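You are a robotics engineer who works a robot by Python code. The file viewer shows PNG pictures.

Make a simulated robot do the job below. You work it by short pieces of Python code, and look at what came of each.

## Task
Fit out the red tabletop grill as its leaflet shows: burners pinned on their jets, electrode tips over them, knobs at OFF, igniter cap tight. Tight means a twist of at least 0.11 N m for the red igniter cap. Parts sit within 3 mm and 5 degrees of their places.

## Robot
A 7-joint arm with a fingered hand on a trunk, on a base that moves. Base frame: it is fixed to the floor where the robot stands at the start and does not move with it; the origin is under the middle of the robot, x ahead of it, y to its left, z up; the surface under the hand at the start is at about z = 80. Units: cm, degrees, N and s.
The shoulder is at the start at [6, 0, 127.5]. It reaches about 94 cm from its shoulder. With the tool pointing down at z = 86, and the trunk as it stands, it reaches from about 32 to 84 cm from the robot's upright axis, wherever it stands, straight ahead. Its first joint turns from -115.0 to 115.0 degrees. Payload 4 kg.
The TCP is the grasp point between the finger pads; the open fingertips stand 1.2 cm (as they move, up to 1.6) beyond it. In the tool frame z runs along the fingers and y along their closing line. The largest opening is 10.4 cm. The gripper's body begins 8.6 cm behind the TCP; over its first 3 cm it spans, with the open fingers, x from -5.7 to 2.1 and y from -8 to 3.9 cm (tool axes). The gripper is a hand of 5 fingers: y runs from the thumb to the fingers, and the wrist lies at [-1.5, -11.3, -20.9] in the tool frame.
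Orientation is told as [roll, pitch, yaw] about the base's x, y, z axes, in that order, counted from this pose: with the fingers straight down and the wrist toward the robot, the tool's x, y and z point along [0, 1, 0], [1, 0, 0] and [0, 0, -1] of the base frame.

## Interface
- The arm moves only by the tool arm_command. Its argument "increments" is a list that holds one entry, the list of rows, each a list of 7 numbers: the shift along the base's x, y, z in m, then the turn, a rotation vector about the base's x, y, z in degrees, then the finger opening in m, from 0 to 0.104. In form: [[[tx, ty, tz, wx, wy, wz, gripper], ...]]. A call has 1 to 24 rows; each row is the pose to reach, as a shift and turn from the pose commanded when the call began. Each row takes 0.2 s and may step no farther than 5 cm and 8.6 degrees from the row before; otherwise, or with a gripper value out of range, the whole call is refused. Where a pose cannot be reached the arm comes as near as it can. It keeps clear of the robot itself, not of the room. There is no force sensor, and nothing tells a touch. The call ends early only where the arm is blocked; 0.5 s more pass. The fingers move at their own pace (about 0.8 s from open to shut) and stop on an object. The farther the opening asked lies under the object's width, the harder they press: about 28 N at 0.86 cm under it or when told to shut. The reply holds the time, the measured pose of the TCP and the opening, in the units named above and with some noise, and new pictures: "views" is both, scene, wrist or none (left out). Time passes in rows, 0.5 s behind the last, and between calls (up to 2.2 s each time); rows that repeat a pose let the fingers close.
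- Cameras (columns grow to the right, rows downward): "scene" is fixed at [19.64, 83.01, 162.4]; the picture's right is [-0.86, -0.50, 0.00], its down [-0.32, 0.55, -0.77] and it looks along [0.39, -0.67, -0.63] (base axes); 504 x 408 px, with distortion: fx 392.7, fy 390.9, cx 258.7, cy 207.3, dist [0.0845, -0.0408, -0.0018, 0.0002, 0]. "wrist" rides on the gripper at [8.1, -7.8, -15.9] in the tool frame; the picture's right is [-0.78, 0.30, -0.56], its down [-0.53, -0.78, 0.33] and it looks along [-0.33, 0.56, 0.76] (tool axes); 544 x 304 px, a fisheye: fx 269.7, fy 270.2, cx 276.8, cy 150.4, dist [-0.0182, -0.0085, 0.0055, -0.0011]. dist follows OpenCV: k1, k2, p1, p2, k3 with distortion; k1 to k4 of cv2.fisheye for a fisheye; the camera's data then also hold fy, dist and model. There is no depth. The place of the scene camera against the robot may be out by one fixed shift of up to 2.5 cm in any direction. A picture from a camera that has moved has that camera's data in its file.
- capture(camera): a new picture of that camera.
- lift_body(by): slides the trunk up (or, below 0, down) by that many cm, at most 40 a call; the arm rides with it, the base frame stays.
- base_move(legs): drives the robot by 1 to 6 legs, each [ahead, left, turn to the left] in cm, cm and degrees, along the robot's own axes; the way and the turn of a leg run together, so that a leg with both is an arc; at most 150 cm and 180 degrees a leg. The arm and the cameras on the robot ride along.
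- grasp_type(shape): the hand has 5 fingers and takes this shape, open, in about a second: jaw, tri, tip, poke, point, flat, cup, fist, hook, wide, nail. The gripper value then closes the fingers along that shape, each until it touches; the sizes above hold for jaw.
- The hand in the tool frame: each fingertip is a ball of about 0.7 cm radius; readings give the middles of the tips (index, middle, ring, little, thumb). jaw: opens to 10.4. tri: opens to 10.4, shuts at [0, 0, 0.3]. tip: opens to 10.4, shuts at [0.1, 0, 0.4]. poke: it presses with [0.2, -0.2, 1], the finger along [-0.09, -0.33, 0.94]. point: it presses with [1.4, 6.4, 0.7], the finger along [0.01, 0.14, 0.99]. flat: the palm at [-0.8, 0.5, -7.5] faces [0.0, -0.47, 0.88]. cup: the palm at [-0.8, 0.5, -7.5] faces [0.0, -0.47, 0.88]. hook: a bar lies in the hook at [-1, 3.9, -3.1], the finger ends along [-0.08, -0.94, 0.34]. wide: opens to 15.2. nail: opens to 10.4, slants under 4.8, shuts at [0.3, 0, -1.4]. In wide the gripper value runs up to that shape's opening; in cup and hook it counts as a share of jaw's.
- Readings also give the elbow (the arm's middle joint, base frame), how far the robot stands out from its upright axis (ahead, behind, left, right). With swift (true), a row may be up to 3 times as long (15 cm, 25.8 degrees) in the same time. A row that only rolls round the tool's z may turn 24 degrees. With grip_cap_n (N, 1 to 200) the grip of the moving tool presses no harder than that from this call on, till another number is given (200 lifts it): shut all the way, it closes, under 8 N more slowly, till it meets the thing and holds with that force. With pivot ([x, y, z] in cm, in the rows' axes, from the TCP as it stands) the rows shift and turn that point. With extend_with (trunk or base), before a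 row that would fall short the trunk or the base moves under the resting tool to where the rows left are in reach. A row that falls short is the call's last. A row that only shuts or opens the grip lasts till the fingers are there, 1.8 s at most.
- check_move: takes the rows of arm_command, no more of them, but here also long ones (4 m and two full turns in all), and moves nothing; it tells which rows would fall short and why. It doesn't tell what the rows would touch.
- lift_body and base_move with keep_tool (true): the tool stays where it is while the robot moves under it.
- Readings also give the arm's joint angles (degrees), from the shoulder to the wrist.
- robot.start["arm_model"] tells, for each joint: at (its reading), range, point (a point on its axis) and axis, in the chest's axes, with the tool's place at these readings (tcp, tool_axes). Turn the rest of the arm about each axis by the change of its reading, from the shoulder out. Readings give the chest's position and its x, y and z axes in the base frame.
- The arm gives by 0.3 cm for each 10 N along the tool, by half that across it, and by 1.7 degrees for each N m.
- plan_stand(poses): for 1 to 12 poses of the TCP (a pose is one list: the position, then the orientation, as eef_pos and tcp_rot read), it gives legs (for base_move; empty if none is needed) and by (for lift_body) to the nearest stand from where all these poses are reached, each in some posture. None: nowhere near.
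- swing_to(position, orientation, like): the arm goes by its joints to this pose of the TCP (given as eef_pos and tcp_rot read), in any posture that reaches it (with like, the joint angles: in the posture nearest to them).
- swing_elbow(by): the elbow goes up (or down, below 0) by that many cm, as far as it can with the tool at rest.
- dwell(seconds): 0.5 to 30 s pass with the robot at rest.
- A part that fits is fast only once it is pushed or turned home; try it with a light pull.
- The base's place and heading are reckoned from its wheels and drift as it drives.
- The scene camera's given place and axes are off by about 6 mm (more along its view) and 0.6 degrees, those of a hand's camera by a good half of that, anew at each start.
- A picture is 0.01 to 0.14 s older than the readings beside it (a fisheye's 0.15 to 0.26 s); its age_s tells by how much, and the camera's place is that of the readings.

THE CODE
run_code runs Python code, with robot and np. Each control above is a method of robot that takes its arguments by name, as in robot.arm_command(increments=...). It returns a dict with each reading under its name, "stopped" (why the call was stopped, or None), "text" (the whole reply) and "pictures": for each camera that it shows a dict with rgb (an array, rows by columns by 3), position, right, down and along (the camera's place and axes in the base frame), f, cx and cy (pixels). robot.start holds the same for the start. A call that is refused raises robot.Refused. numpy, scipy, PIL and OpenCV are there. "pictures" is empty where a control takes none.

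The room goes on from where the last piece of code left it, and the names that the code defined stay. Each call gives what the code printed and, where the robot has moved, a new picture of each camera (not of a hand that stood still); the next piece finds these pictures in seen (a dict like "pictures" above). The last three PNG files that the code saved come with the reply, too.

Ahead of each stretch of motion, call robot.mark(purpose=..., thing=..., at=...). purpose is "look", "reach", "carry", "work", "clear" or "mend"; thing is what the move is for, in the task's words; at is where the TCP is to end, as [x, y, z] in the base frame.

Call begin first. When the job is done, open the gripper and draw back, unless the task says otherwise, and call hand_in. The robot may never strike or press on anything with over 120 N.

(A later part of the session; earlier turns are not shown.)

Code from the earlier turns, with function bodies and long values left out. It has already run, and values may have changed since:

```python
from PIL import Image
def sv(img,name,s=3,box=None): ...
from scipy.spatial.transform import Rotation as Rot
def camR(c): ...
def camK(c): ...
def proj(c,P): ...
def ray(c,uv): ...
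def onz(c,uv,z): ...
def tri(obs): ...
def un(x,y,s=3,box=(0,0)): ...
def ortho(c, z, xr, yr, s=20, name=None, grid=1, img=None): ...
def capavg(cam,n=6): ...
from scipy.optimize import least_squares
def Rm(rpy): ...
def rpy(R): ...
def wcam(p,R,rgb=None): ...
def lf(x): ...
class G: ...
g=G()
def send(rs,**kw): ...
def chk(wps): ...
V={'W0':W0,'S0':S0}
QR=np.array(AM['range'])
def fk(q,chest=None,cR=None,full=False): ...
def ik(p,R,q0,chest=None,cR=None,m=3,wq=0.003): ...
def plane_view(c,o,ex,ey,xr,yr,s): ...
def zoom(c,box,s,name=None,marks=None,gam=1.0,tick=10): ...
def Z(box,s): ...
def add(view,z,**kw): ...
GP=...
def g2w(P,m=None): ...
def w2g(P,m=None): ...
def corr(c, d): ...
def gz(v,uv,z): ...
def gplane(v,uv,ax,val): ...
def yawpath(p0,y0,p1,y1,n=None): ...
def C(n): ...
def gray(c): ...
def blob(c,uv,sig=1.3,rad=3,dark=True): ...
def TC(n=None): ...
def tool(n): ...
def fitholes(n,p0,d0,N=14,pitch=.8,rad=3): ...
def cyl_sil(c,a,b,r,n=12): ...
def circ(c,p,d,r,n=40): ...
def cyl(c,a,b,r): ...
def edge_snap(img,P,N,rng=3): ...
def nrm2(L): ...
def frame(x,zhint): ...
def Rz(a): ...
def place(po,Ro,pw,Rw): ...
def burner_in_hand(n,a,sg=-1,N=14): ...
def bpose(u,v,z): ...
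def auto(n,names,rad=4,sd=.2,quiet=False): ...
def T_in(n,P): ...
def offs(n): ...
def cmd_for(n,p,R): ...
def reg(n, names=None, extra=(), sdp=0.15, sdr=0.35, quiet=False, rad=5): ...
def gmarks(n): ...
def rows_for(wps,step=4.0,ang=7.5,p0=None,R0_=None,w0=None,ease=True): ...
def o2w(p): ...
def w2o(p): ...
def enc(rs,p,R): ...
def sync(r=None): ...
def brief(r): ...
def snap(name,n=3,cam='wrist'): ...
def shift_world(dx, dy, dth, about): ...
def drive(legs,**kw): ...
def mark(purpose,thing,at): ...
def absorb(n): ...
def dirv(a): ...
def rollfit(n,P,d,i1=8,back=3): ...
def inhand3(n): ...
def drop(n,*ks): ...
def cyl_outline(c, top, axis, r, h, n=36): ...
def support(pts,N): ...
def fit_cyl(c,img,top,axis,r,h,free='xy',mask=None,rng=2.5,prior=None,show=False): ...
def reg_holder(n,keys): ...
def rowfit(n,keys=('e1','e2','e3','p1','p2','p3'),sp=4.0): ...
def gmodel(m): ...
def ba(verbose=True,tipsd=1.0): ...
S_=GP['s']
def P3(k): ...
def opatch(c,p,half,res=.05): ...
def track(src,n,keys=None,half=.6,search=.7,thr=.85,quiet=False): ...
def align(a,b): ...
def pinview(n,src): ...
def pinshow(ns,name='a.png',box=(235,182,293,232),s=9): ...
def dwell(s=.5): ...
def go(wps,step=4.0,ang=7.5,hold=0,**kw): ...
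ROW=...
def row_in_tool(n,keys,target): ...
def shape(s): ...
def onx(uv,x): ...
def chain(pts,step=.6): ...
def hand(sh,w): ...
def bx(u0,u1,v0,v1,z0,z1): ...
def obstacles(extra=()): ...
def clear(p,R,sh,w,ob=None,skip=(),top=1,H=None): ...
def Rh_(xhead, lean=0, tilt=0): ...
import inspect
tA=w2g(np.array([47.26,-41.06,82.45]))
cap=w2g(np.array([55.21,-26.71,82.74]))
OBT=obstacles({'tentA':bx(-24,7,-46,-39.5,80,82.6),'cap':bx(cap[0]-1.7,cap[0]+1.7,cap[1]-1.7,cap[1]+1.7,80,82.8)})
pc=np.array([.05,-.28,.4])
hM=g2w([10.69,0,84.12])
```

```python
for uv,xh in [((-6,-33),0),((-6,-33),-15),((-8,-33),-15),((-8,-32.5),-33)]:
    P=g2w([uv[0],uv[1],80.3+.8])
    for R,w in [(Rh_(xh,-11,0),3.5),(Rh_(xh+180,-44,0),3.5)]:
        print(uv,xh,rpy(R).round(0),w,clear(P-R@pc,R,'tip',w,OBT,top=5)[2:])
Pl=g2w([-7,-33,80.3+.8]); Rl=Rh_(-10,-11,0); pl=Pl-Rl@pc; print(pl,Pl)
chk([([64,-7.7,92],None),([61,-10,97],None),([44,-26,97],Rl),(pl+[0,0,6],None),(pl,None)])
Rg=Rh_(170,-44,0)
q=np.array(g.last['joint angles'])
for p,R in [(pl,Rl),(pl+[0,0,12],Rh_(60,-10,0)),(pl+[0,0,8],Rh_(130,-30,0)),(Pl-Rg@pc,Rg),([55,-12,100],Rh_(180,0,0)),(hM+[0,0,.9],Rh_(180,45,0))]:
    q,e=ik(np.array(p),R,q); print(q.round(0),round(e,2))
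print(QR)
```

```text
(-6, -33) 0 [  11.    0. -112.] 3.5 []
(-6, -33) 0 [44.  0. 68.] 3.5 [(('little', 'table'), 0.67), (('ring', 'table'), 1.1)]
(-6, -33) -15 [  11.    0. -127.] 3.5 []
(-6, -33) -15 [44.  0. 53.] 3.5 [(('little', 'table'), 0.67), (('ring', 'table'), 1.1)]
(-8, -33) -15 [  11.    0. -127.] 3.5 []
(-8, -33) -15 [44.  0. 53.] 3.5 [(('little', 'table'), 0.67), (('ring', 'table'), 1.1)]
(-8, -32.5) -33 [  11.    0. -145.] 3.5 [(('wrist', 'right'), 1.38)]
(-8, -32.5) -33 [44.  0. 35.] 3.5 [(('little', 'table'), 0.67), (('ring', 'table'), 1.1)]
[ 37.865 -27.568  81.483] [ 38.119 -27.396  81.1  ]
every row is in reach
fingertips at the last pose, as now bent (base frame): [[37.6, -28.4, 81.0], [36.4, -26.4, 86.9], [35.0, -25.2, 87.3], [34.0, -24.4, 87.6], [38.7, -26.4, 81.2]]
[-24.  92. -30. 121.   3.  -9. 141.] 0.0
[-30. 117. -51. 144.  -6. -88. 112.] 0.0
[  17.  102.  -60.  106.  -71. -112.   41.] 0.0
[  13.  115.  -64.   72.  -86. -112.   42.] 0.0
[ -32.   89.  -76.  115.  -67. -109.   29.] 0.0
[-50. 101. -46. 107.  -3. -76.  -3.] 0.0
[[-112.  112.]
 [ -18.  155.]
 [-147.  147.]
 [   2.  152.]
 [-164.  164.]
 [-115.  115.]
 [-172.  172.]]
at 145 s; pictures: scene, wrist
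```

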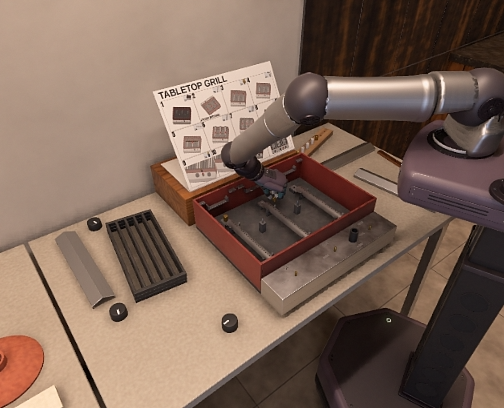

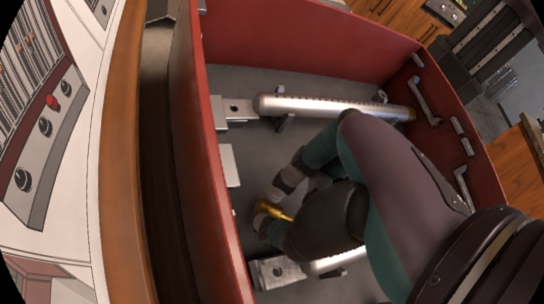

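```python
q0=np.array(g.last['joint angles'])
for nm,v in(('M',0),('R',-S_)):
    h=g2w([10.69,v,84.12])
    for ln in(-35,-45):
        out=[]
        for xh in range(-90,181,15):
            best=None
            for tl in(-10,0,10):
                R=Rh_(xh,ln,tl); c=min([clear(h+[0,0,.9]-R@pc,R,'tip',w,OBT,skip=('pad'+nm,)) for w in(1.3,2.6)])
                if best is None or c[0]>best[0][0]: best=(c,tl)
            if best[0][0]>.1: out.append((xh,best[1],round(best[0][0],2),best[0][1],best[0][2]))
        print(nm,ln,out)
for a in(-10,-30,0,20):
  for ln in(45,55,60):
    R=Rh_(a,ln,0); print(a,ln,clear(Pl-R@pc,R,'tip',3.2,OBT,top=5)[2:],ik(Pl-R@pc,R,[-24,92,-30,121,3,-9,141]))
```

```text
M -35 []
M -45 []
R -35 []
R -45 []
-10 45 [(('wrist', 'right'), 1.06), (('index', 'tentA'), 1.31)] (array([  6.016,  88.134, -22.253,  85.527,  -4.941,  56.588,  92.997]), np.float64(0.0032310057046131095))
-10 55 [(('thumb', 'table'), 0.21), (('index', 'tentA'), 1.02), (('cam', 'cap'), 1.22)] (array([  8.025,  93.045, -22.254,  76.254,  -4.809,  68.525,  86.624]), np.float64(0.003963124752892218))
-10 60 [(('index', 'table'), 0.04), (('thumb', 'table'), 0.2), (('wrist', 'back'), 0.36)] (array([  8.957,  95.851, -22.368,  71.364,  -4.911,  74.438,  83.573]), np.float64(0.004411015647807512))
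-30 45 [(('index', 'tentA'), 0.98)] (array([ 16.337,  88.286, -20.509,  80.182,   2.189,  65.415,  96.334]), np.float64(0.0035696761465160397))
-30 55 [(('index', 'tentA'), 0.53)] (array([ 19.04 ,  93.482, -20.342,  70.649,   1.876,  77.101,  90.31 ]), np.float64(0.004403096904125008))
-30 60 [(('thumb', 'table'), 0.2), (('index', 'tentA'), 0.27), (('palm', 'tentA'), 0.95)] (array([ 20.293,  96.434, -20.339,  65.556,   1.602,  82.981,  87.423]), np.float64(0.004926797362789583))
0 45 [(('thumb', 'table'), 0.22), (('cam', 'right'), 0.7)] (array([  0.66 ,  88.197, -23.121,  88.872,  -8.718,  51.272,  92.277]), np.float64(0.003028497840345746))
0 55 [(('cam', 'cap'), 0.15), (('thumb', 'table'), 0.21), (('cam', 'right'), 0.7)] (array([  2.335,  92.871, -23.088,  79.856,  -8.261,  63.28 ,  85.717]), np.float64(0.003696475413496423))
0 60 [(('wrist', 'glBR1'), -0.12), (('cam', 'cap'), -0.04), (('index', 'table'), 0.04)] (array([  3.105,  95.566, -23.2  ,  75.126,  -8.234,  69.184,  82.603]), np.float64(0.004099061671458622))
20 45 [(('index', 'table'), 0.05), (('thumb', 'table'), 0.22), (('cam', 'crR6'), 1.25)] (array([-10.883,  89.244, -25.28 ,  96.44 , -16.853,  39.131,  93.303]), np.float64(0.0025788788712043874))
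20 55 [(('index', 'table'), 0.04), (('thumb', 'table'), 0.21), (('cam', 'right'), 0.32)] (array([ -9.648,  93.167, -24.791,  88.1  , -15.619,  51.344,  86.289]), np.float64(0.0031279526163517208))
20 60 [(('cam', 'table'), -0.18), (('index', 'table'), 0.04), (('thumb', 'table'), 0.2)] (array([ -9.145,  95.551, -24.756,  83.745, -15.238,  57.257,  83.03 ]), np.float64(0.003447354021753286))
at 145 s; pictures: none, as the robot has not moved
```

```python
for uv in[(-7,-33),(-2,-33),(-14,-33)]:
  P=g2w([uv[0],uv[1],81.1])
  for xh in(140,150,165,180,200):
    R=Rh_(xh,-44,0); best=None
    for q1 in ([-30,110,-50,90,-60,-90,40],[13,115,-64,72,-86,-112,42],[-60,100,20,90,0,-90,0],[-50,80,-10,90,20,-90,40]):
        def f(q):
            a,A=fk(q); mg=np.minimum(q-QR[:,0],QR[:,1]-q)
            return np.r_[a-(P-R@pc),Rot.from_matrix(A@R.T).as_rotvec()*30,.01*np.maximum(0,30-mg)]
        r=least_squares(f,q1); mg=np.minimum(r.x-QR[:,0],QR[:,1]-r.x).min()
        if best is None or mg>best[0]: best=(mg,r.x)
    print(uv,xh,round(best[0]),best[1].round(0),clear(P-R@pc,R,'tip',3.2,OBT,skip=('table',)))
P=g2w([-7,-33,81.1])
chk([([64,-7.7,92],None),([61,-10,97],None),([44,-26,97],Rh_(-30,-11,0)),(P+[0,0,1],None),(P+[0,0,10],Rh_(40,-10,0)),(P+[0,0,8],Rh_(100,-20,0)),(P+[0,0,4],Rh_(138,-44,0)),(P,None)])
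```

```text
(-7, -33) 140 30 [  42.   95.  -30.   80. -107.  -85.   53.] (np.float64(0.8535369493640743), 'little', 'tentA')
(-7, -33) 150 30 [  39.   95.  -30.   77. -114.  -85.   52.] (np.float64(1.4776159827377287), 'thumb', 'tentA')
(-7, -33) 165 30 [  35.   95.  -29.   73. -123.  -85.   50.] (np.float64(1.7839643406027998), 'thumb', 'tentA')
(-7, -33) 180 30 [  29.   95.  -29.   71. -130.  -85.   47.] (np.float64(2.3585819372912193), 'thumb', 'tentA')
(-7, -33) 200 30 [  18.   97.  -34.   70. -134.  -85.   38.] (np.float64(3.4174535138908513), 'thumb', 'tentA')
(-2, -33) 140 30 [  42.   94.  -27.   72. -109.  -85.   61.] (np.float64(0.8535369493640743), 'little', 'tentA')
(-2, -33) 150 30 [  41.   94.  -25.   68. -117.  -85.   61.] (np.float64(1.4776159827377287), 'thumb', 'tentA')
(-2, -33) 165 30 [  40.   94.  -21.   63. -131.  -85.   61.] (np.float64(1.7839643406027998), 'thumb', 'tentA')
(-2, -33) 180 27 [  33.   96.  -24.   59. -135.  -88.   56.] (np.float64(2.358581937291213), 'thumb', 'tentA')
(-2, -33) 200 24 [  21.   99.  -33.   58. -136.  -91.   45.] (np.float64(0.4296300879876569), 'little', 'cap')
(-14, -33) 140 30 [  43.   96.  -33.   89. -105.  -85.   41.] (np.float64(0.8535369493640743), 'little', 'tentA')
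(-14, -33) 150 30 [  38.   97.  -34.   87. -110.  -85.   40.] (np.float64(1.477615982737734), 'thumb', 'tentA')
(-14, -33) 165 30 [  31.   98.  -36.   84. -115.  -85.   37.] (np.float64(1.7839643406028056), 'thumb', 'tentA')
(-14, -33) 180 30 [  22.   99.  -38.   83. -119.  -85.   33.] (np.float64(2.358581937291213), 'thumb', 'tentA')
(-14, -33) 200 35 [  14.   97.  -36.   84. -129.  -78.   29.] (np.float64(3.4174535138908513), 'thumb', 'tentA')
would fall short: row 5, 6, 7, 8 (row 5: the arm would meet the robot's body; short by 2.5 cm and 20.0 degrees; another posture of the arm reaches the last pose; with extend_with the robot looks for a place from which the rows are in reach)
fingertips at the last pose, as now bent (base frame): [[38.8, -26.6, 80.8], [39.9, -31.5, 84.6], [40.4, -33.2, 84.0], [40.9, -34.3, 83.5], [36.8, -27.8, 80.9]]
at 145 s; pictures: scene, wrist
```

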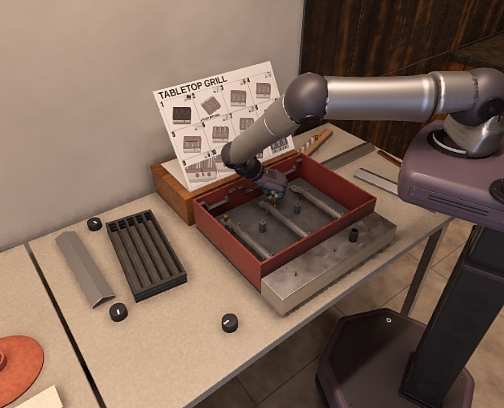

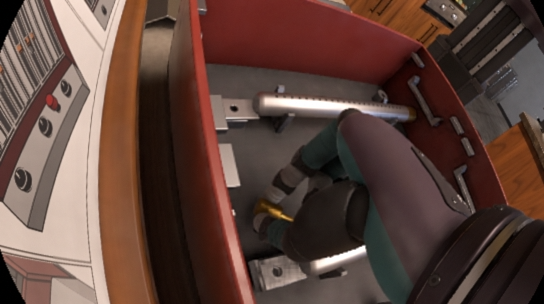

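```python
for uv in[(-2,-33),(1,-33)]:
    P=g2w([uv[0],uv[1],81.1]); print(P)
    r=robot.check_move(increments=enc([(np.array(p,float),R,5) for p,R in [([64,-7.7,92],g.R),([61,-10,97],g.R),([50,-28,97],Rh_(-30,-11,0)),(P+[0,0,1],Rh_(-30,-11,0)),(P+[0,0,6],Rh_(-20,0,10)),(P+[0,0,7],Rh_(30,0,25)),(P+[0,0,7],Rh_(90,-15,20)),(P+[0,0,4],Rh_(138,-44,0)),(P,Rh_(138,-44,0))]],g.p,g.R)); print(r['text'][:300])
    for xh in(-30,-20,-10):
        R=Rh_(xh,-11,0); R2=Rh_(xh+180,-44,0); print(xh,clear(P-R@pc,R,'tip',3.2,OBT,skip=('table',)),clear(P-R2@pc,R2,'tip',3.2,OBT,skip=('table',)))
```

```text
[ 42.761 -29.256  81.1  ]
every row is in reach
fingertips at the last pose, as now bent (base frame): [[43.4, -28.5, 80.8], [44.6, -33.4, 84.6], [45.1, -35.0, 84.0], [45.5, -36.2, 83.5], [41.4, -29.7, 80.9]]
-30 (np.float64(1.6368626727138946), 'wrist', 'right') (np.float64(1.4776159827377287), 'thumb', 'tentA')
-20 (np.float64(1.745229127930925), 'wrist', 'right') (np.float64(1.6526304233516425), 'thumb', 'tentA')
-10 (np.float64(2.0143851370663985), 'wrist', 'right') (np.float64(1.945417069104209), 'thumb', 'tentA')
[ 45.546 -30.371  81.1  ]
every row is in reach
fingertips at the last pose, as now bent (base frame): [[46.2, -29.6, 80.8], [47.4, -34.5, 84.6], [47.8, -36.2, 84.0], [48.3, -37.3, 83.5], [44.2, -30.8, 80.9]]
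-30 (np.float64(1.6368626727138946), 'wrist', 'right') (np.float64(1.4776159827377233), 'thumb', 'tentA')
-20 (np.float64(1.745229127930925), 'wrist', 'right') (np.float64(1.6526304233516425), 'thumb', 'tentA')
-10 (np.float64(2.0143851370663968), 'wrist', 'right') (np.float64(1.945417069104209), 'thumb', 'tentA')
at 145 s; pictures: scene, wrist
```

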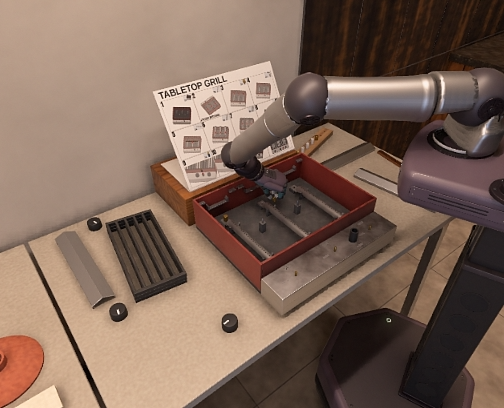

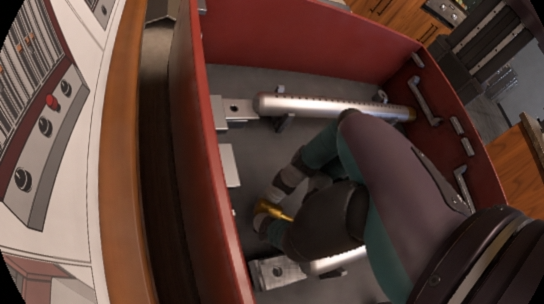

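```python
def pathclear(wps,sh,w=None,ob=None,skip=()):
    rs=rows_for(wps,2,4); out=[(clear(p,R,sh,max(1.,ww) if w is None else w,ob or OBT,skip),i) for i,(p,R,ww) in enumerate(rs)]
    m=min(out,key=lambda t:t[0][0]); print('min clear',round(m[0][0],2),m[0][1:],'row',m[1],'of',len(rs)); return out
Pl=g2w([-2,-33,81.0]); Rl=Rh_(-25,-11,0); pl=Pl-Rl@pc
wps=[([64.2,-7.6,90],None,None,2),([62,-9,95.5],None,None,3),([46,-27,96],Rl,None),(pl+[0,0,7],None,None),(pl+[0,0,1.2],None,None,2.5)]
o=pathclear(wps,'tip',1.3); print([round(a[0][0],1) for a in o])
assert min(a[0][0] for a in o)>.2
mark('mend','brass pin',pl)
go(wps,hold=1); snap('W50'); sv(V['W50']['rgb'],'a.png',2); zoom(V['W50'],(225,150,325,250),8,'c.png',gam=.7);
```

```text
min clear 1.21 ('index', 'table') row 27 of 28
[np.float64(2.4), np.float64(2.6), np.float64(2.9), np.float64(3.5), np.float64(4.6), np.float64(6.0), np.float64(6.6), np.float64(7.1), np.float64(7.2), np.float64(5.7), np.float64(4.2), np.float64(3.0), np.float64(2.3), np.float64(2.4), np.float64(2.4), np.float64(2.9), np.float64(4.0), np.float64(5.4), np.float64(7.0), np.float64(6.8), np.float64(6.7), np.float64(6.6), np.float64(6.5), np.float64(6.7), np.float64(4.8), np.float64(2.6), np.float64(1.4), np.float64(1.2)]
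t 149.5 pos [ 42.54 -29.38  82.53] rot [  10.9   -0.3 -136.9] w 0.51 | cmd [ 42.47 -29.36  82.58] [  11.     0.  -136.8] | q [-18.1, 85.6, -32.9, 111.7, 20.3, 11.8, 126.5]
at 150 s; pictures: scene, wrist, a.png, c.png
```

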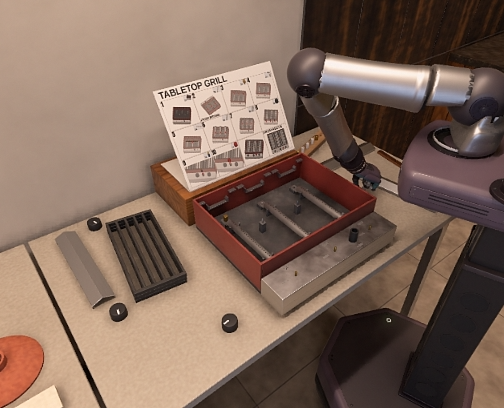

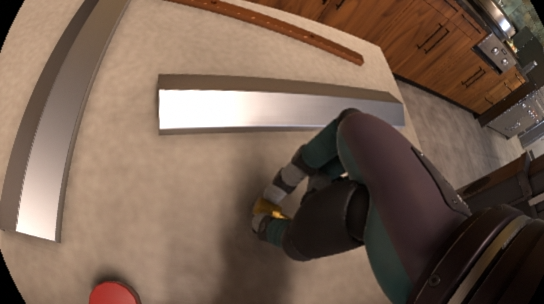

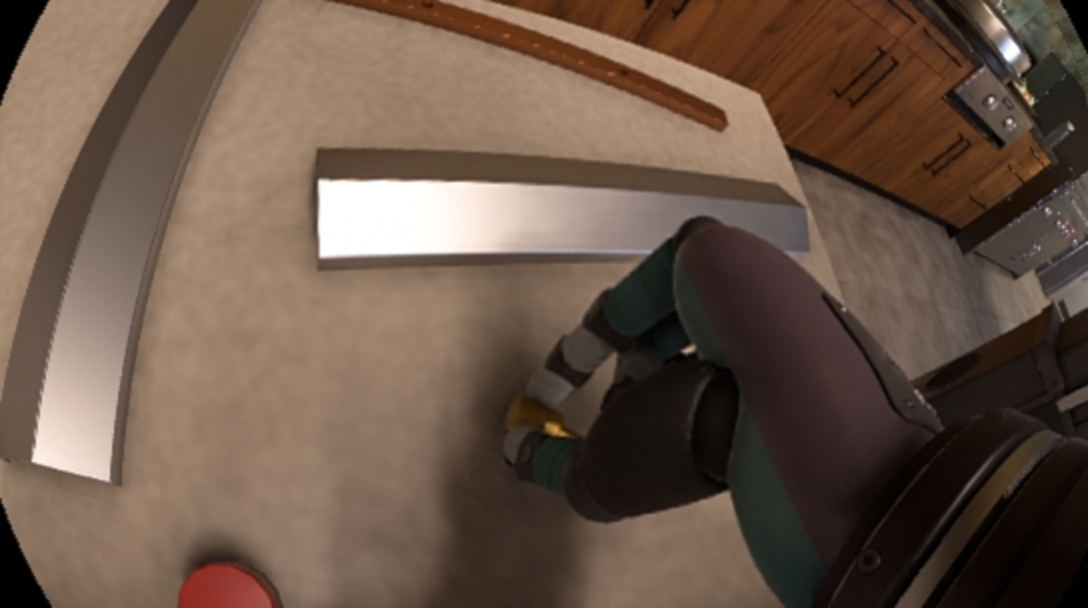

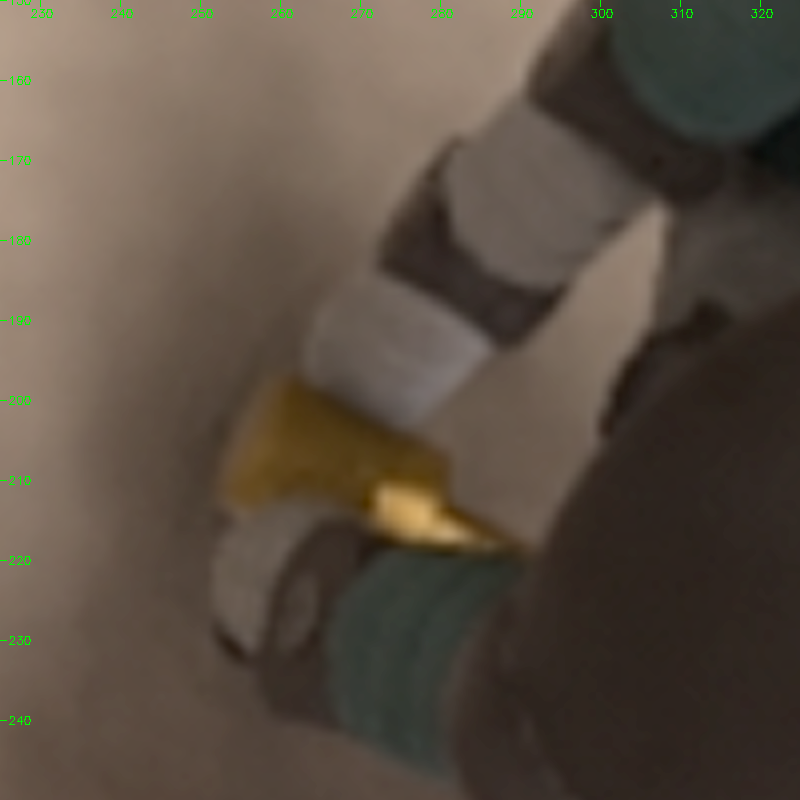

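```python
def pinmk(c,cen,d):
    cen=np.array(cen,float); d=np.array(d,float)/np.linalg.norm(d)
    return cyl(c,cen-d*.875,cen+d*.875,.65)+cyl(c,cen+d*.875,cen+d*2.2,.26)
T=TC()
def dtool(a,b=0): a=np.radians(a); return np.array([-np.cos(a),np.tan(np.radians(b)),np.sin(a)])
ims=[]
for n,angs in(('W49',(-11,0,10)),('W50',(-11,10,25))):
    ims.append(np.hstack([zoom(V[n],(245,185,305,235),6,gam=.7,marks=pinmk(T,[-.05,-.28,.45],dtool(a)),tick=0) for a in angs]))
Image.fromarray(np.vstack(ims)).save('a.png'); print(g.last['fingertips'])
```

```text
[[0.12, 1.06, 0.47], [-0.77, -0.36, -5.42], [-2.53, -0.59, -6.11], [-3.72, -0.65, -6.69], [0.1, -1.39, 0.39]]
at 150 s; pictures: a.png
```

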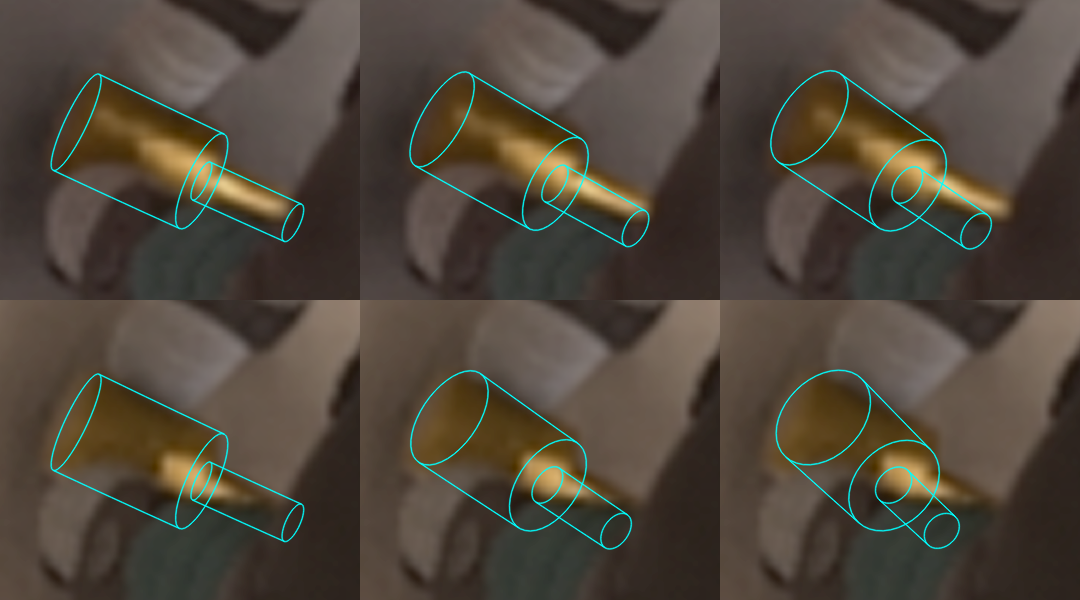

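```python
go([(pl+[0,0,-.1],None,None,.6)],hold=1); snap('W51'); zoom(V['W51'],(225,150,325,250),8,'c.png',gam=.7); print(g.last['fingertips'])
```

```text
t 150.7 pos [ 42.47 -29.52  81.35] rot [  10.9   -0.3 -136.9] w 0.5 | cmd [ 42.47 -29.36  81.28] [  11.     0.  -136.8] | q [-17.8, 87.6, -32.4, 110.1, 20.9, 11.5, 126.8] 
[[0.12, 1.06, 0.47], [-0.77, -0.36, -5.42], [-2.53, -0.59, -6.11], [-3.72, -0.65, -6.69], [0.1, -1.39, 0.39]]
at 151 s; pictures: scene, wrist, c.png
```

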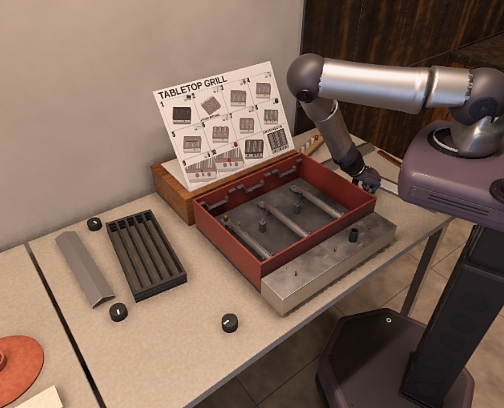

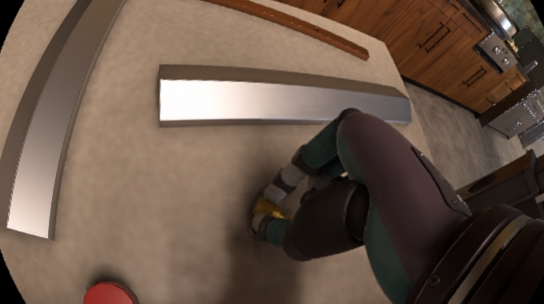

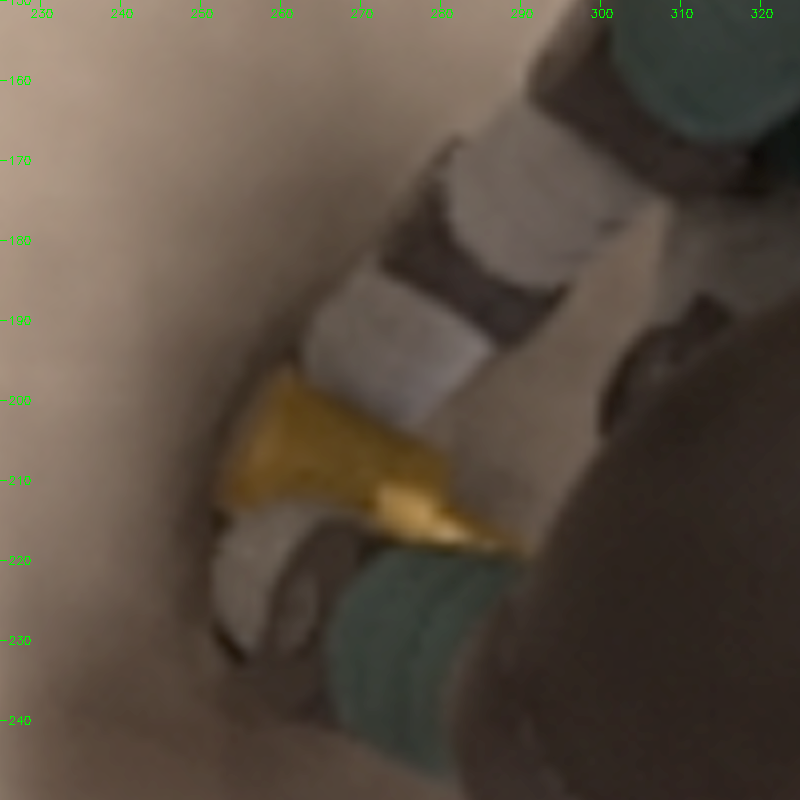

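```python
go([(g.p+[0,0,-.2],None,None,.3)]); print(g.last['fingertips'])
go([(None,None,1.5)]); print(g.last['fingertips'])
snap('W52')
go([(g.p+[0,0,.3],None,3.0,.3),(g.p+[0,0,3.5],None,3.4,2)],hold=1); snap('W53')
Image.fromarray(np.hstack([zoom(V[n],(225,160,305,260),6,gam=.7) for n in('W52','W53')])).save('c.png')
```

```text
t 151.8 pos [ 42.31 -29.42  81.22] rot [  11.    -0.4 -136.8] w 0.49 | cmd [ 42.47 -29.36  81.08] [  11.     0.  -136.8] | q [-17.9, 87.7, -32.4, 109.9, 20.9, 11.7, 126.9] 
[[0.07, 0.92, 0.51], [-0.81, -0.3, -5.58], [-2.5, -0.57, -6.22], [-3.6, -0.56, -6.84], [0.1, -1.39, 0.39]]
t 153.3 pos [ 42.4  -29.39  81.13] rot [  10.8   -0.3 -136.8] w 1.78 | cmd [ 42.47 -29.36  81.08] [  11.     0.  -136.8] | q [-17.8, 87.8, -32.3, 109.9, 20.9, 11.5, 126.8] 
[[0.1, 1.28, 0.35], [-0.84, -0.38, -5.07], [-2.46, -0.66, -5.91], [-3.65, -0.78, -6.41], [0.07, -1.79, 0.31]]
t 154.8 pos [ 42.38 -29.38  84.61] rot [  10.8   -0.3 -136.8] w 3.43 | cmd [ 42.47 -29.36  84.58] [  11.     0.  -136.8] | q [-17.7, 81.9, -33.3, 114.3, 15.2, 11.9, 129.2]
at 155 s; pictures: scene, wrist, c.png
```

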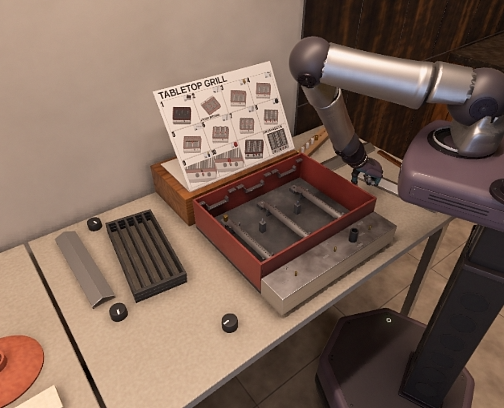

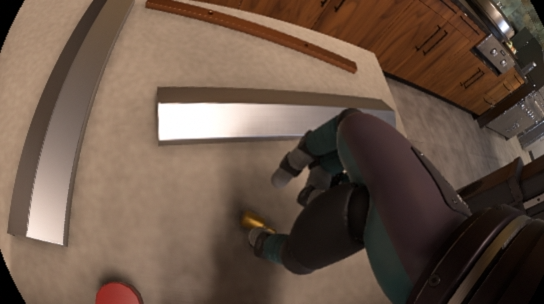

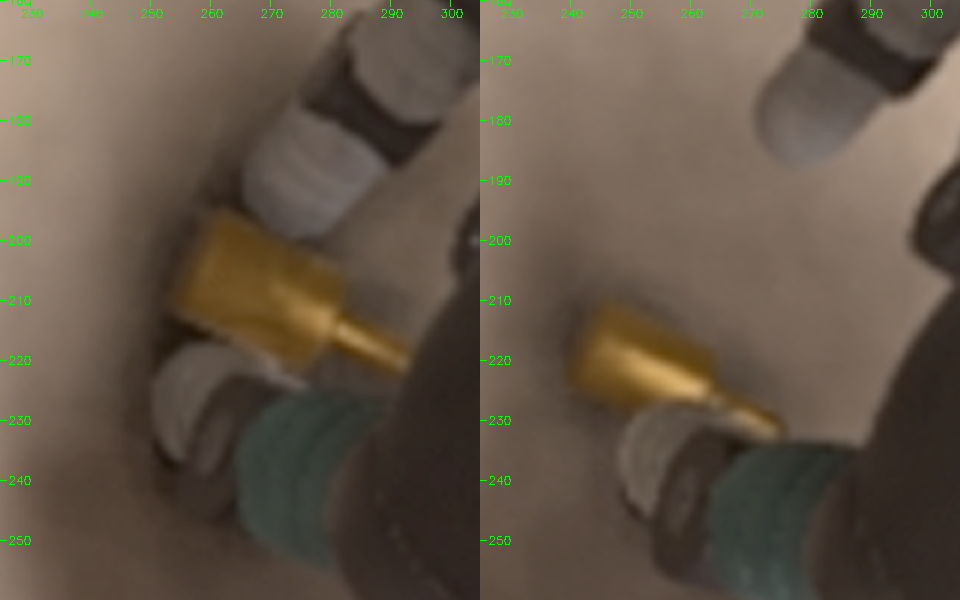

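```python
def pin_fit(ns,cen0,d0,masks,prior=(.5,.5,.5,.2,.2),rng=2.5,chroma=True):
    # joint fit of pin head + shank silhouettes on a brass mask
    cen0=np.array(cen0,float); d0=np.array(d0,float)/np.linalg.norm(d0); e1=np.cross(d0,[0,0,1] if abs(d0[2])<.9 else [1,0,0]); e1/=np.linalg.norm(e1); e2=np.cross(d0,e1)
    def pose(x): d=d0+e1*x[3]+e2*x[4]; return cen0+x[:3],d/np.linalg.norm(d)
    return pose
p52,R52=tool('W52')
cen=p52+R52@np.array([-.05,-.28,.35]); d=-dirv(GP['psi']-25) if np.ndim(dirv(0))==1 else None; print(cen,d)
def show_pin(ns,cen,d,half=28,s=8,name='a.png',gam=.7):
    ims=[]
    for n in ns:
        u=proj(C(n),cen+.6*np.array(d)); ims.append(zoom(V[n],(int(u[0])-half,int(u[1])-half,int(u[0])+half,int(u[1])+half),s,gam=gam,marks=pinmk(C(n),cen,d)))
    Image.fromarray(np.hstack(ims)).save(name)
show_pin(['W52','W53'],cen,d)
```

```text
[ 42.56  -29.154  81.021] [-0.684  0.729]
Traceback (most recent call last):
  File "code92", line 14, in <module>
    show_pin(['W52','W53'],cen,d)
    ~~~~~~~~^^^^^^^^^^^^^^^^^^^^^
  File "code92", line 12, in show_pin
    u=proj(C(n),cen+.6*np.array(d)); ims.append(zoom(V[n],(int(u[0])-half,int(u[1])-half,int(u[0])+half,int(u[1])+half),s,gam=gam,marks=pinmk(C(n),cen,d)))
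                ~~~^~~~~~~~~~~~~~~
ValueError: operands could not be broadcast together with shapes (3,) (2,)
at 155 s; pictures: none, as the robot has not moved
```

```python
d=np.r_[-dirv(GP['psi']-25),0]
show_pin(['W52','W53'],cen,d)
```

```text
at 155 s; pictures: a.png
```

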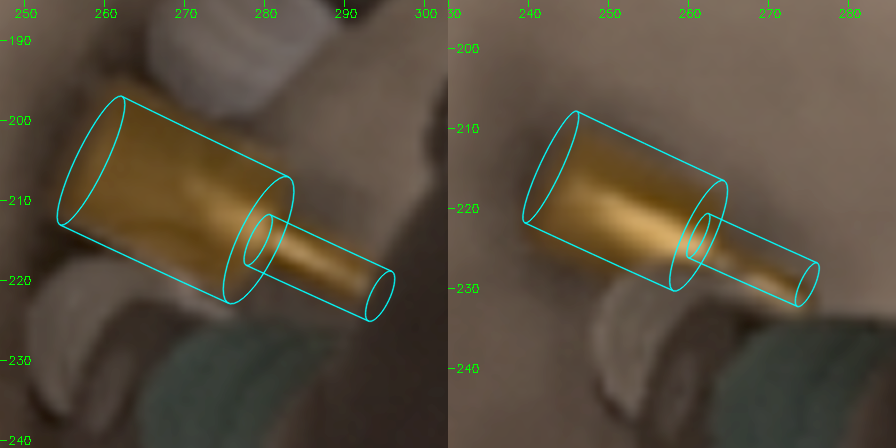

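```python
P=cen.copy(); Rg=Rh_(155,-44,0)
wps=[(P+[0,0,6.5],Rh_(-10,-3,12),3.4),(P+[0,0,7],Rh_(40,0,25),None),(P+[0,0,7],Rh_(95,-15,20),None),(P+[0,0,4.5],Rh_(140,-38,5),None),(P-Rg@pc+[0,0,2.8],Rg,None)]
o=pathclear(wps,'tip',3.4)
r=robot.check_move(increments=enc([(w[0],w[1],3.4) for w in wps[:-1]]+[(P,Rh_(150,-44,0),3.4)],g.p,g.R)); print(r['text'][:300])
if 'every row' in r['text'] and min(a[0][0] for a in o)>.8:
    mark('mend','brass pin',P)
    go(wps,hold=1); snap('W54'); sv(V['W54']['rgb'],'b.png',2); show_pin(['W54'],cen,d)
```

```text
min clear 2.87 ('index', 'table') row 50 of 51
every row is in reach
fingertips at the last pose, as now bent (base frame): [[44.3, -27.4, 80.7], [44.6, -32.4, 83.9], [45.5, -34.0, 83.3], [46.2, -35.0, 83.0], [40.5, -30.5, 80.8]]
t 159.0 pos [ 42.6  -29.17  87.89] rot [ 10.8  23.3 -33.6] w 3.43 | cmd [ 42.56 -29.15  88.02] [ 10.9  23.2 -33.5] | q [32.0, 62.6, -19.9, 119.9, -63.1, -31.4, 62.3] 
t 162.3 pos [ 42.93 -29.18  84.25] rot [44.1 -0.1 43.3] w 3.43 | cmd [ 42.98 -29.19  84.07] [44.   0.  43.2] | q [41.6, 89.1, -21.3, 71.5, -125.5, -83.4, 60.9]
at 162 s; pictures: scene, wrist, b.png, a.png
```

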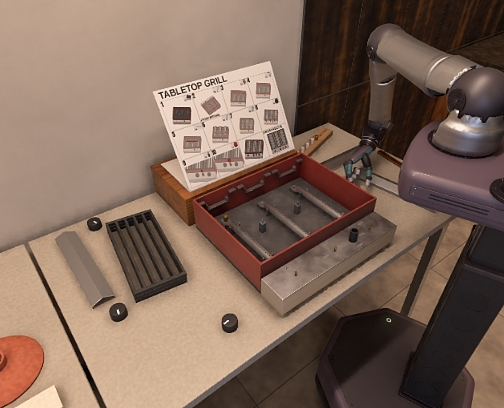

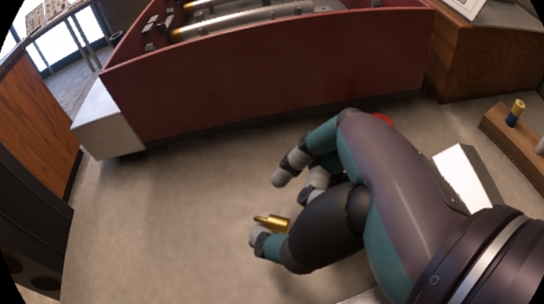

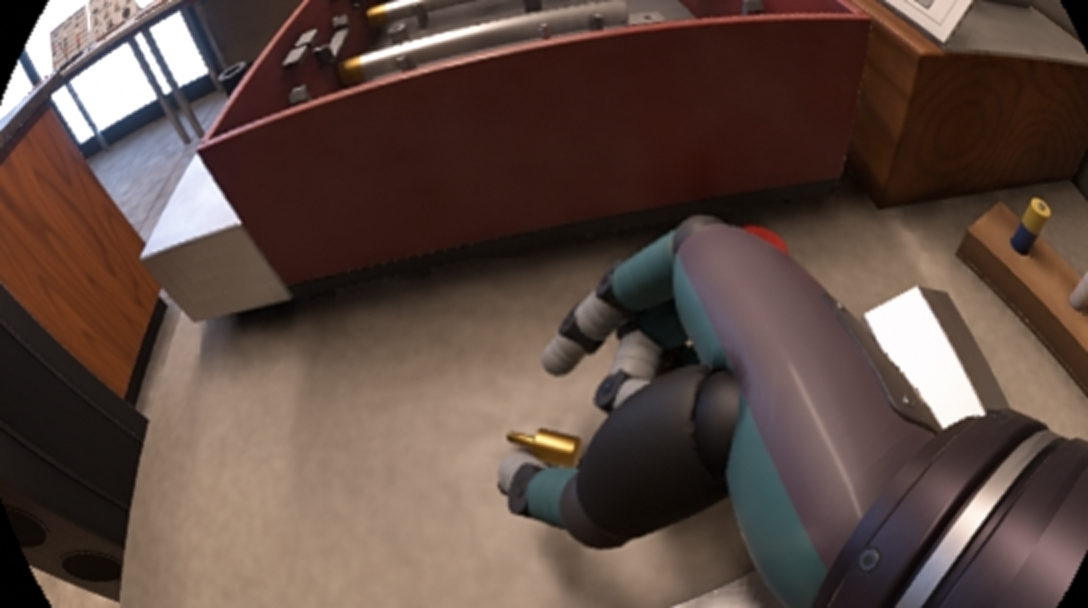

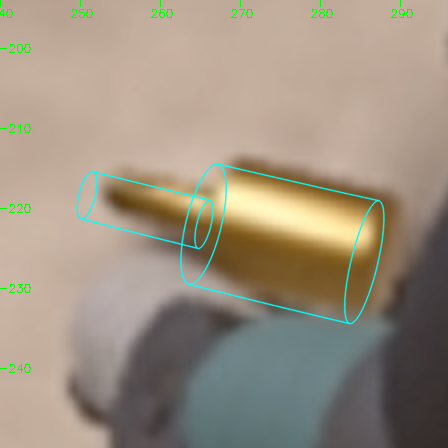

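```python
c=C('W54'); zc=80.95
a=onz(c,(277.2,223.3),zc); b=onz(c,(252.9,217.6),zc); print(a,b,np.linalg.norm(b-a),np.degrees(np.arctan2(*(b-a)[1::-1])), 'tool xh world',155+GP['psi'])
cen=a; d=(b-a)/np.linalg.norm(b-a); show_pin(['W54'],cen,d,name='b.png')
hd=np.degrees(np.arctan2(d[1],d[0]))-GP['psi']; Rg=Rh_(hd,-44,0); pcg=np.array([.08,-.2,.4])
pg,Rc=cmd_for('W54',cen-Rg@pcg,Rg); print(pg,offs('W54')[0])
go([(pg+[0,0,.9],Rc,2.6,1.5)],hold=1); snap('W55'); show_pin(['W55'],cen,d); print(T_in('W55',cen),g.last['fingertips'])
```

```text
[ 42.741 -29.12   80.95 ] [ 41.241 -27.545  80.95 ] 2.1752915826931845 133.60775818505033 tool xh world 133.16927940916284
[ 43.266 -29.306  81.122] [ 0.149 -0.081 -0.06 ]
t 163.5 pos [ 43.21 -29.38  81.99] rot [44.1 -0.1 43.6] w 2.56 | cmd [ 43.27 -29.31  82.02] [44.1  0.1 43.5] | q [42.0, 92.6, -21.1, 67.4, -125.0, -83.4, 61.6] 
[-0.496 -0.187  1.007] [[0.04, 1.97, 0.44], [-0.76, -0.42, -4.85], [-2.5, -0.68, -5.58], [-3.63, -0.81, -6.2], [-0.04, -2.08, 0.35]]
at 164 s; pictures: scene, wrist, b.png, a.png
```

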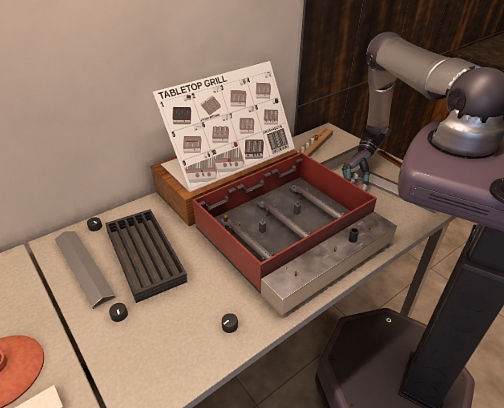

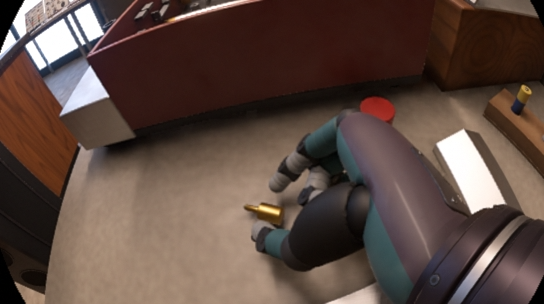

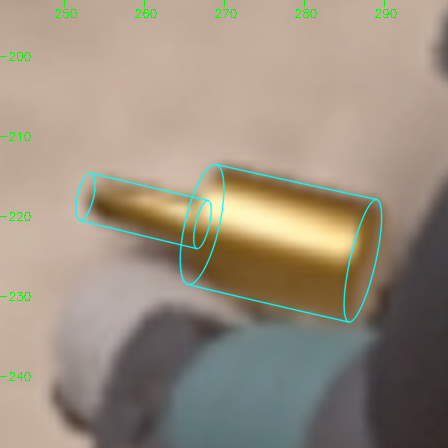

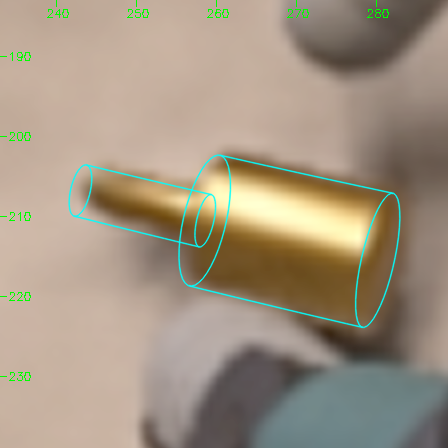

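```python
pg,Rc=cmd_for('W55',cen-.08*d-Rg@np.array([.05,-.12,.42]),Rg); print(pg,g.p)
go([(pg+[0,0,.0],Rc,2.2,.5)]); print(g.last['fingertips'])
go([(None,None,0)],grip_cap_n=6); print(g.last['fingertips']); snap('W56'); show_pin(['W56'],cen,d); print(T_in('W56',cen))
```

```text
[ 43.264 -29.399  81.219] [ 43.266 -29.306  82.022]
t 164.9 pos [ 43.2  -29.46  81.17] rot [44.1 -0.1 43.7] w 2.2 | cmd [ 43.26 -29.4   81.22] [44.1  0.2 43.6] | q [42.2, 94.1, -21.2, 65.6, -124.9, -83.6, 61.9] 
[[0.11, 1.8, 0.37], [-0.93, -0.41, -4.76], [-2.48, -0.69, -5.5], [-3.68, -0.87, -6.16], [0.02, -1.79, 0.26]]
t 165.8 pos [ 43.25 -29.53  81.23] rot [44.1  0.  43.8] w 0.47 | cmd [ 43.26 -29.4   81.22] [44.1  0.2 43.6] | q [42.1, 94.0, -21.2, 65.5, -124.9, -83.6, 62.1] 
[[0.13, 1.1, 0.4], [-0.82, -0.53, -4.71], [-2.48, -0.69, -5.5], [-3.68, -0.87, -6.16], [0.1, -1.42, 0.38]]
[ 0.253 -0.153  0.649]
at 166 s; pictures: scene, wrist, a.png
```

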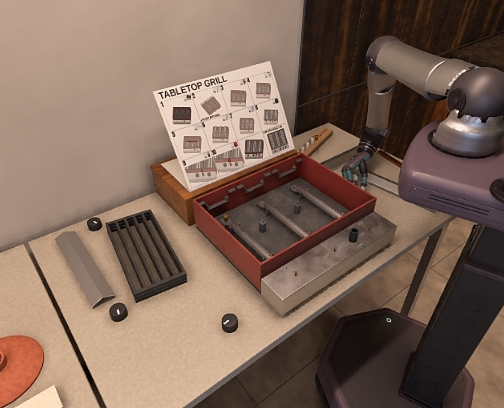

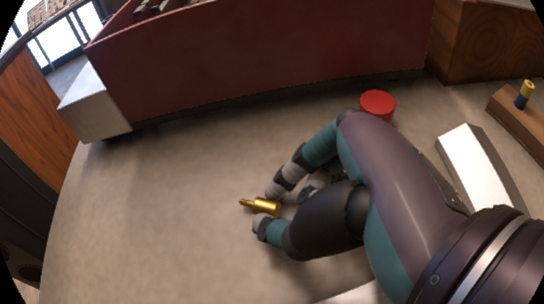

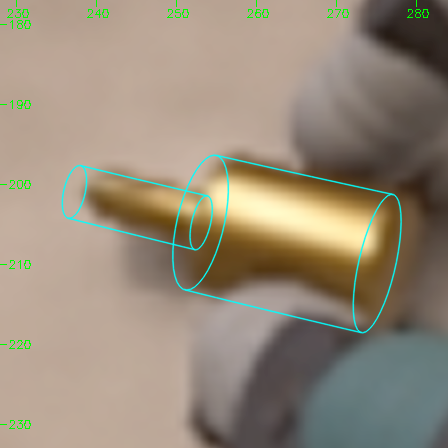

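```python
go([(g.p+[0,0,2],None,None,.8)],hold=1); snap('W57'); print(g.last['fingertips'])
ct=np.array([.14,-.15,.54]); dt=Rg.T@d; print(dt)
Image.fromarray(np.hstack([zoom(V[n],(228,178,288,232),8,gam=.7,marks=pinmk(T,ct,dt)) for n in('W56','W57')])).save('a.png')
for xh in(165,180,195):
    Ri=Rh_(xh,46,0); print(xh,clear(hM+[0,0,.9]-Ri@ct,Ri,'tip',1.3,OBT,top=4,skip=('padM',)),clear(hM+[0,0,.9]-Ri@ct,Ri,'tip',3,OBT,top=3,skip=('padM',)))
Ri=Rh_(180,46,0); pi_=hM+[0,0,2.2]-Ri@ct
wps=[([44,-29,92],Rh_(158,-30,0),None,3),([50,-24,99],Rh_(165,-5,0),None),([58,-11,99],Rh_(175,25,0),None),(pi_+[-2,0,8],Ri,None),(pi_+[0,0,2.5],Ri,None,2.5)]
pathclear(wps,'tip',1.3); chk(wps+[(pi_-[0,0,1.5],Ri)]);
```

```text
t 167.1 pos [ 43.25 -29.44  83.26] rot [44.1  0.  43.8] w 0.78 | cmd [ 43.26 -29.4   83.22] [44.1  0.2 43.6] | q [41.7, 90.8, -21.4, 68.9, -125.4, -83.9, 61.6] 
[[0.16, 0.99, 0.46], [-0.72, -0.4, -5.34], [-2.54, -0.65, -6.21], [-3.62, -0.68, -6.69], [0.1, -1.37, 0.34]]
[0.719 0.    0.695]
165 [(('thumb', 'burnM'), -0.07), (('thumb', 'crM6'), 1.41)] [(('thumb', 'burnM'), 0.45), (('thumb', 'crM6'), 1.38)]
180 [(('thumb', 'burnM'), 0.44), (('index', 'burnM'), 1.0)] [(('thumb', 'burnM'), 1.05)]
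195 [(('index', 'burnM'), 0.39), (('thumb', 'burnM'), 1.0), (('index', 'crM6'), 1.34)] [(('index', 'burnM'), 1.02), (('index', 'crM6'), 1.49)]
min clear 2.84 ('index', 'burnM') row 28 of 29
every row is in reach
fingertips at the last pose, as now bent (base frame): [[67.2, -2.3, 85.0], [63.5, -2.3, 89.6], [64.0, -2.7, 91.3], [64.2, -2.9, 92.5], [66.3, -4.5, 85.0]]
at 167 s; pictures: scene, wrist, a.png
```

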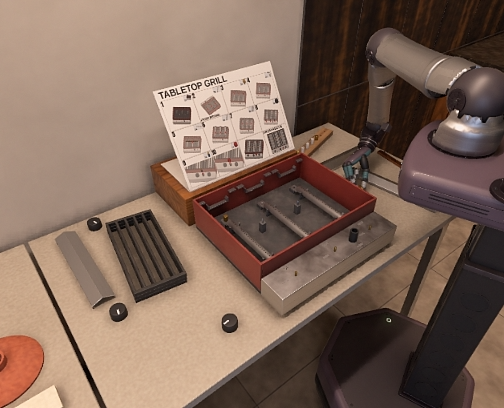

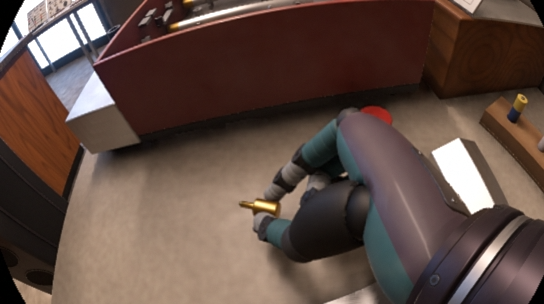

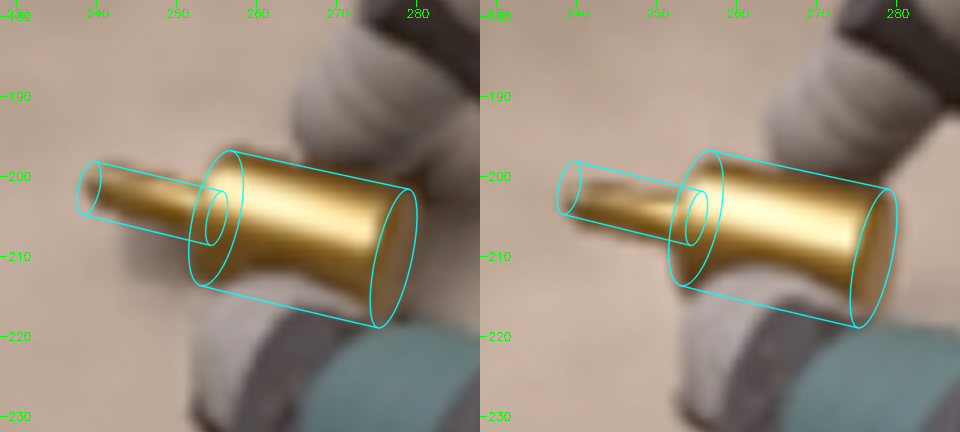

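```python
mark('carry','brass pin',hM+[0,0,1.3])
go(wps,hold=1); snap('W58'); print(g.last['fingertips']); sv(V['W58']['rgb'],'b.png',2)
zoom(V['W58'],(205,165,295,240),10,'a.png',gam=.7,marks=pinmk(T,ct,dt)+[circ(C('W58'),hM,[0,0,1],.37)]);
```

```text
t 171.3 pos [66.62 -2.96 89.19] rot [-45.8   0.1  68. ] w 0.43 | cmd [66.6  -3.09 89.3 ] [-46.   -0.   68.2] | q [-0.6, 70.5, -0.6, 113.3, -23.6, -59.9, -61.0] 
[[0.1, 0.92, 0.46], [-0.8, -0.4, -5.35], [-2.52, -0.61, -6.07], [-3.77, -0.71, -6.69], [0.16, -1.35, 0.29]]
at 171 s; pictures: scene, wrist, b.png, a.png
```

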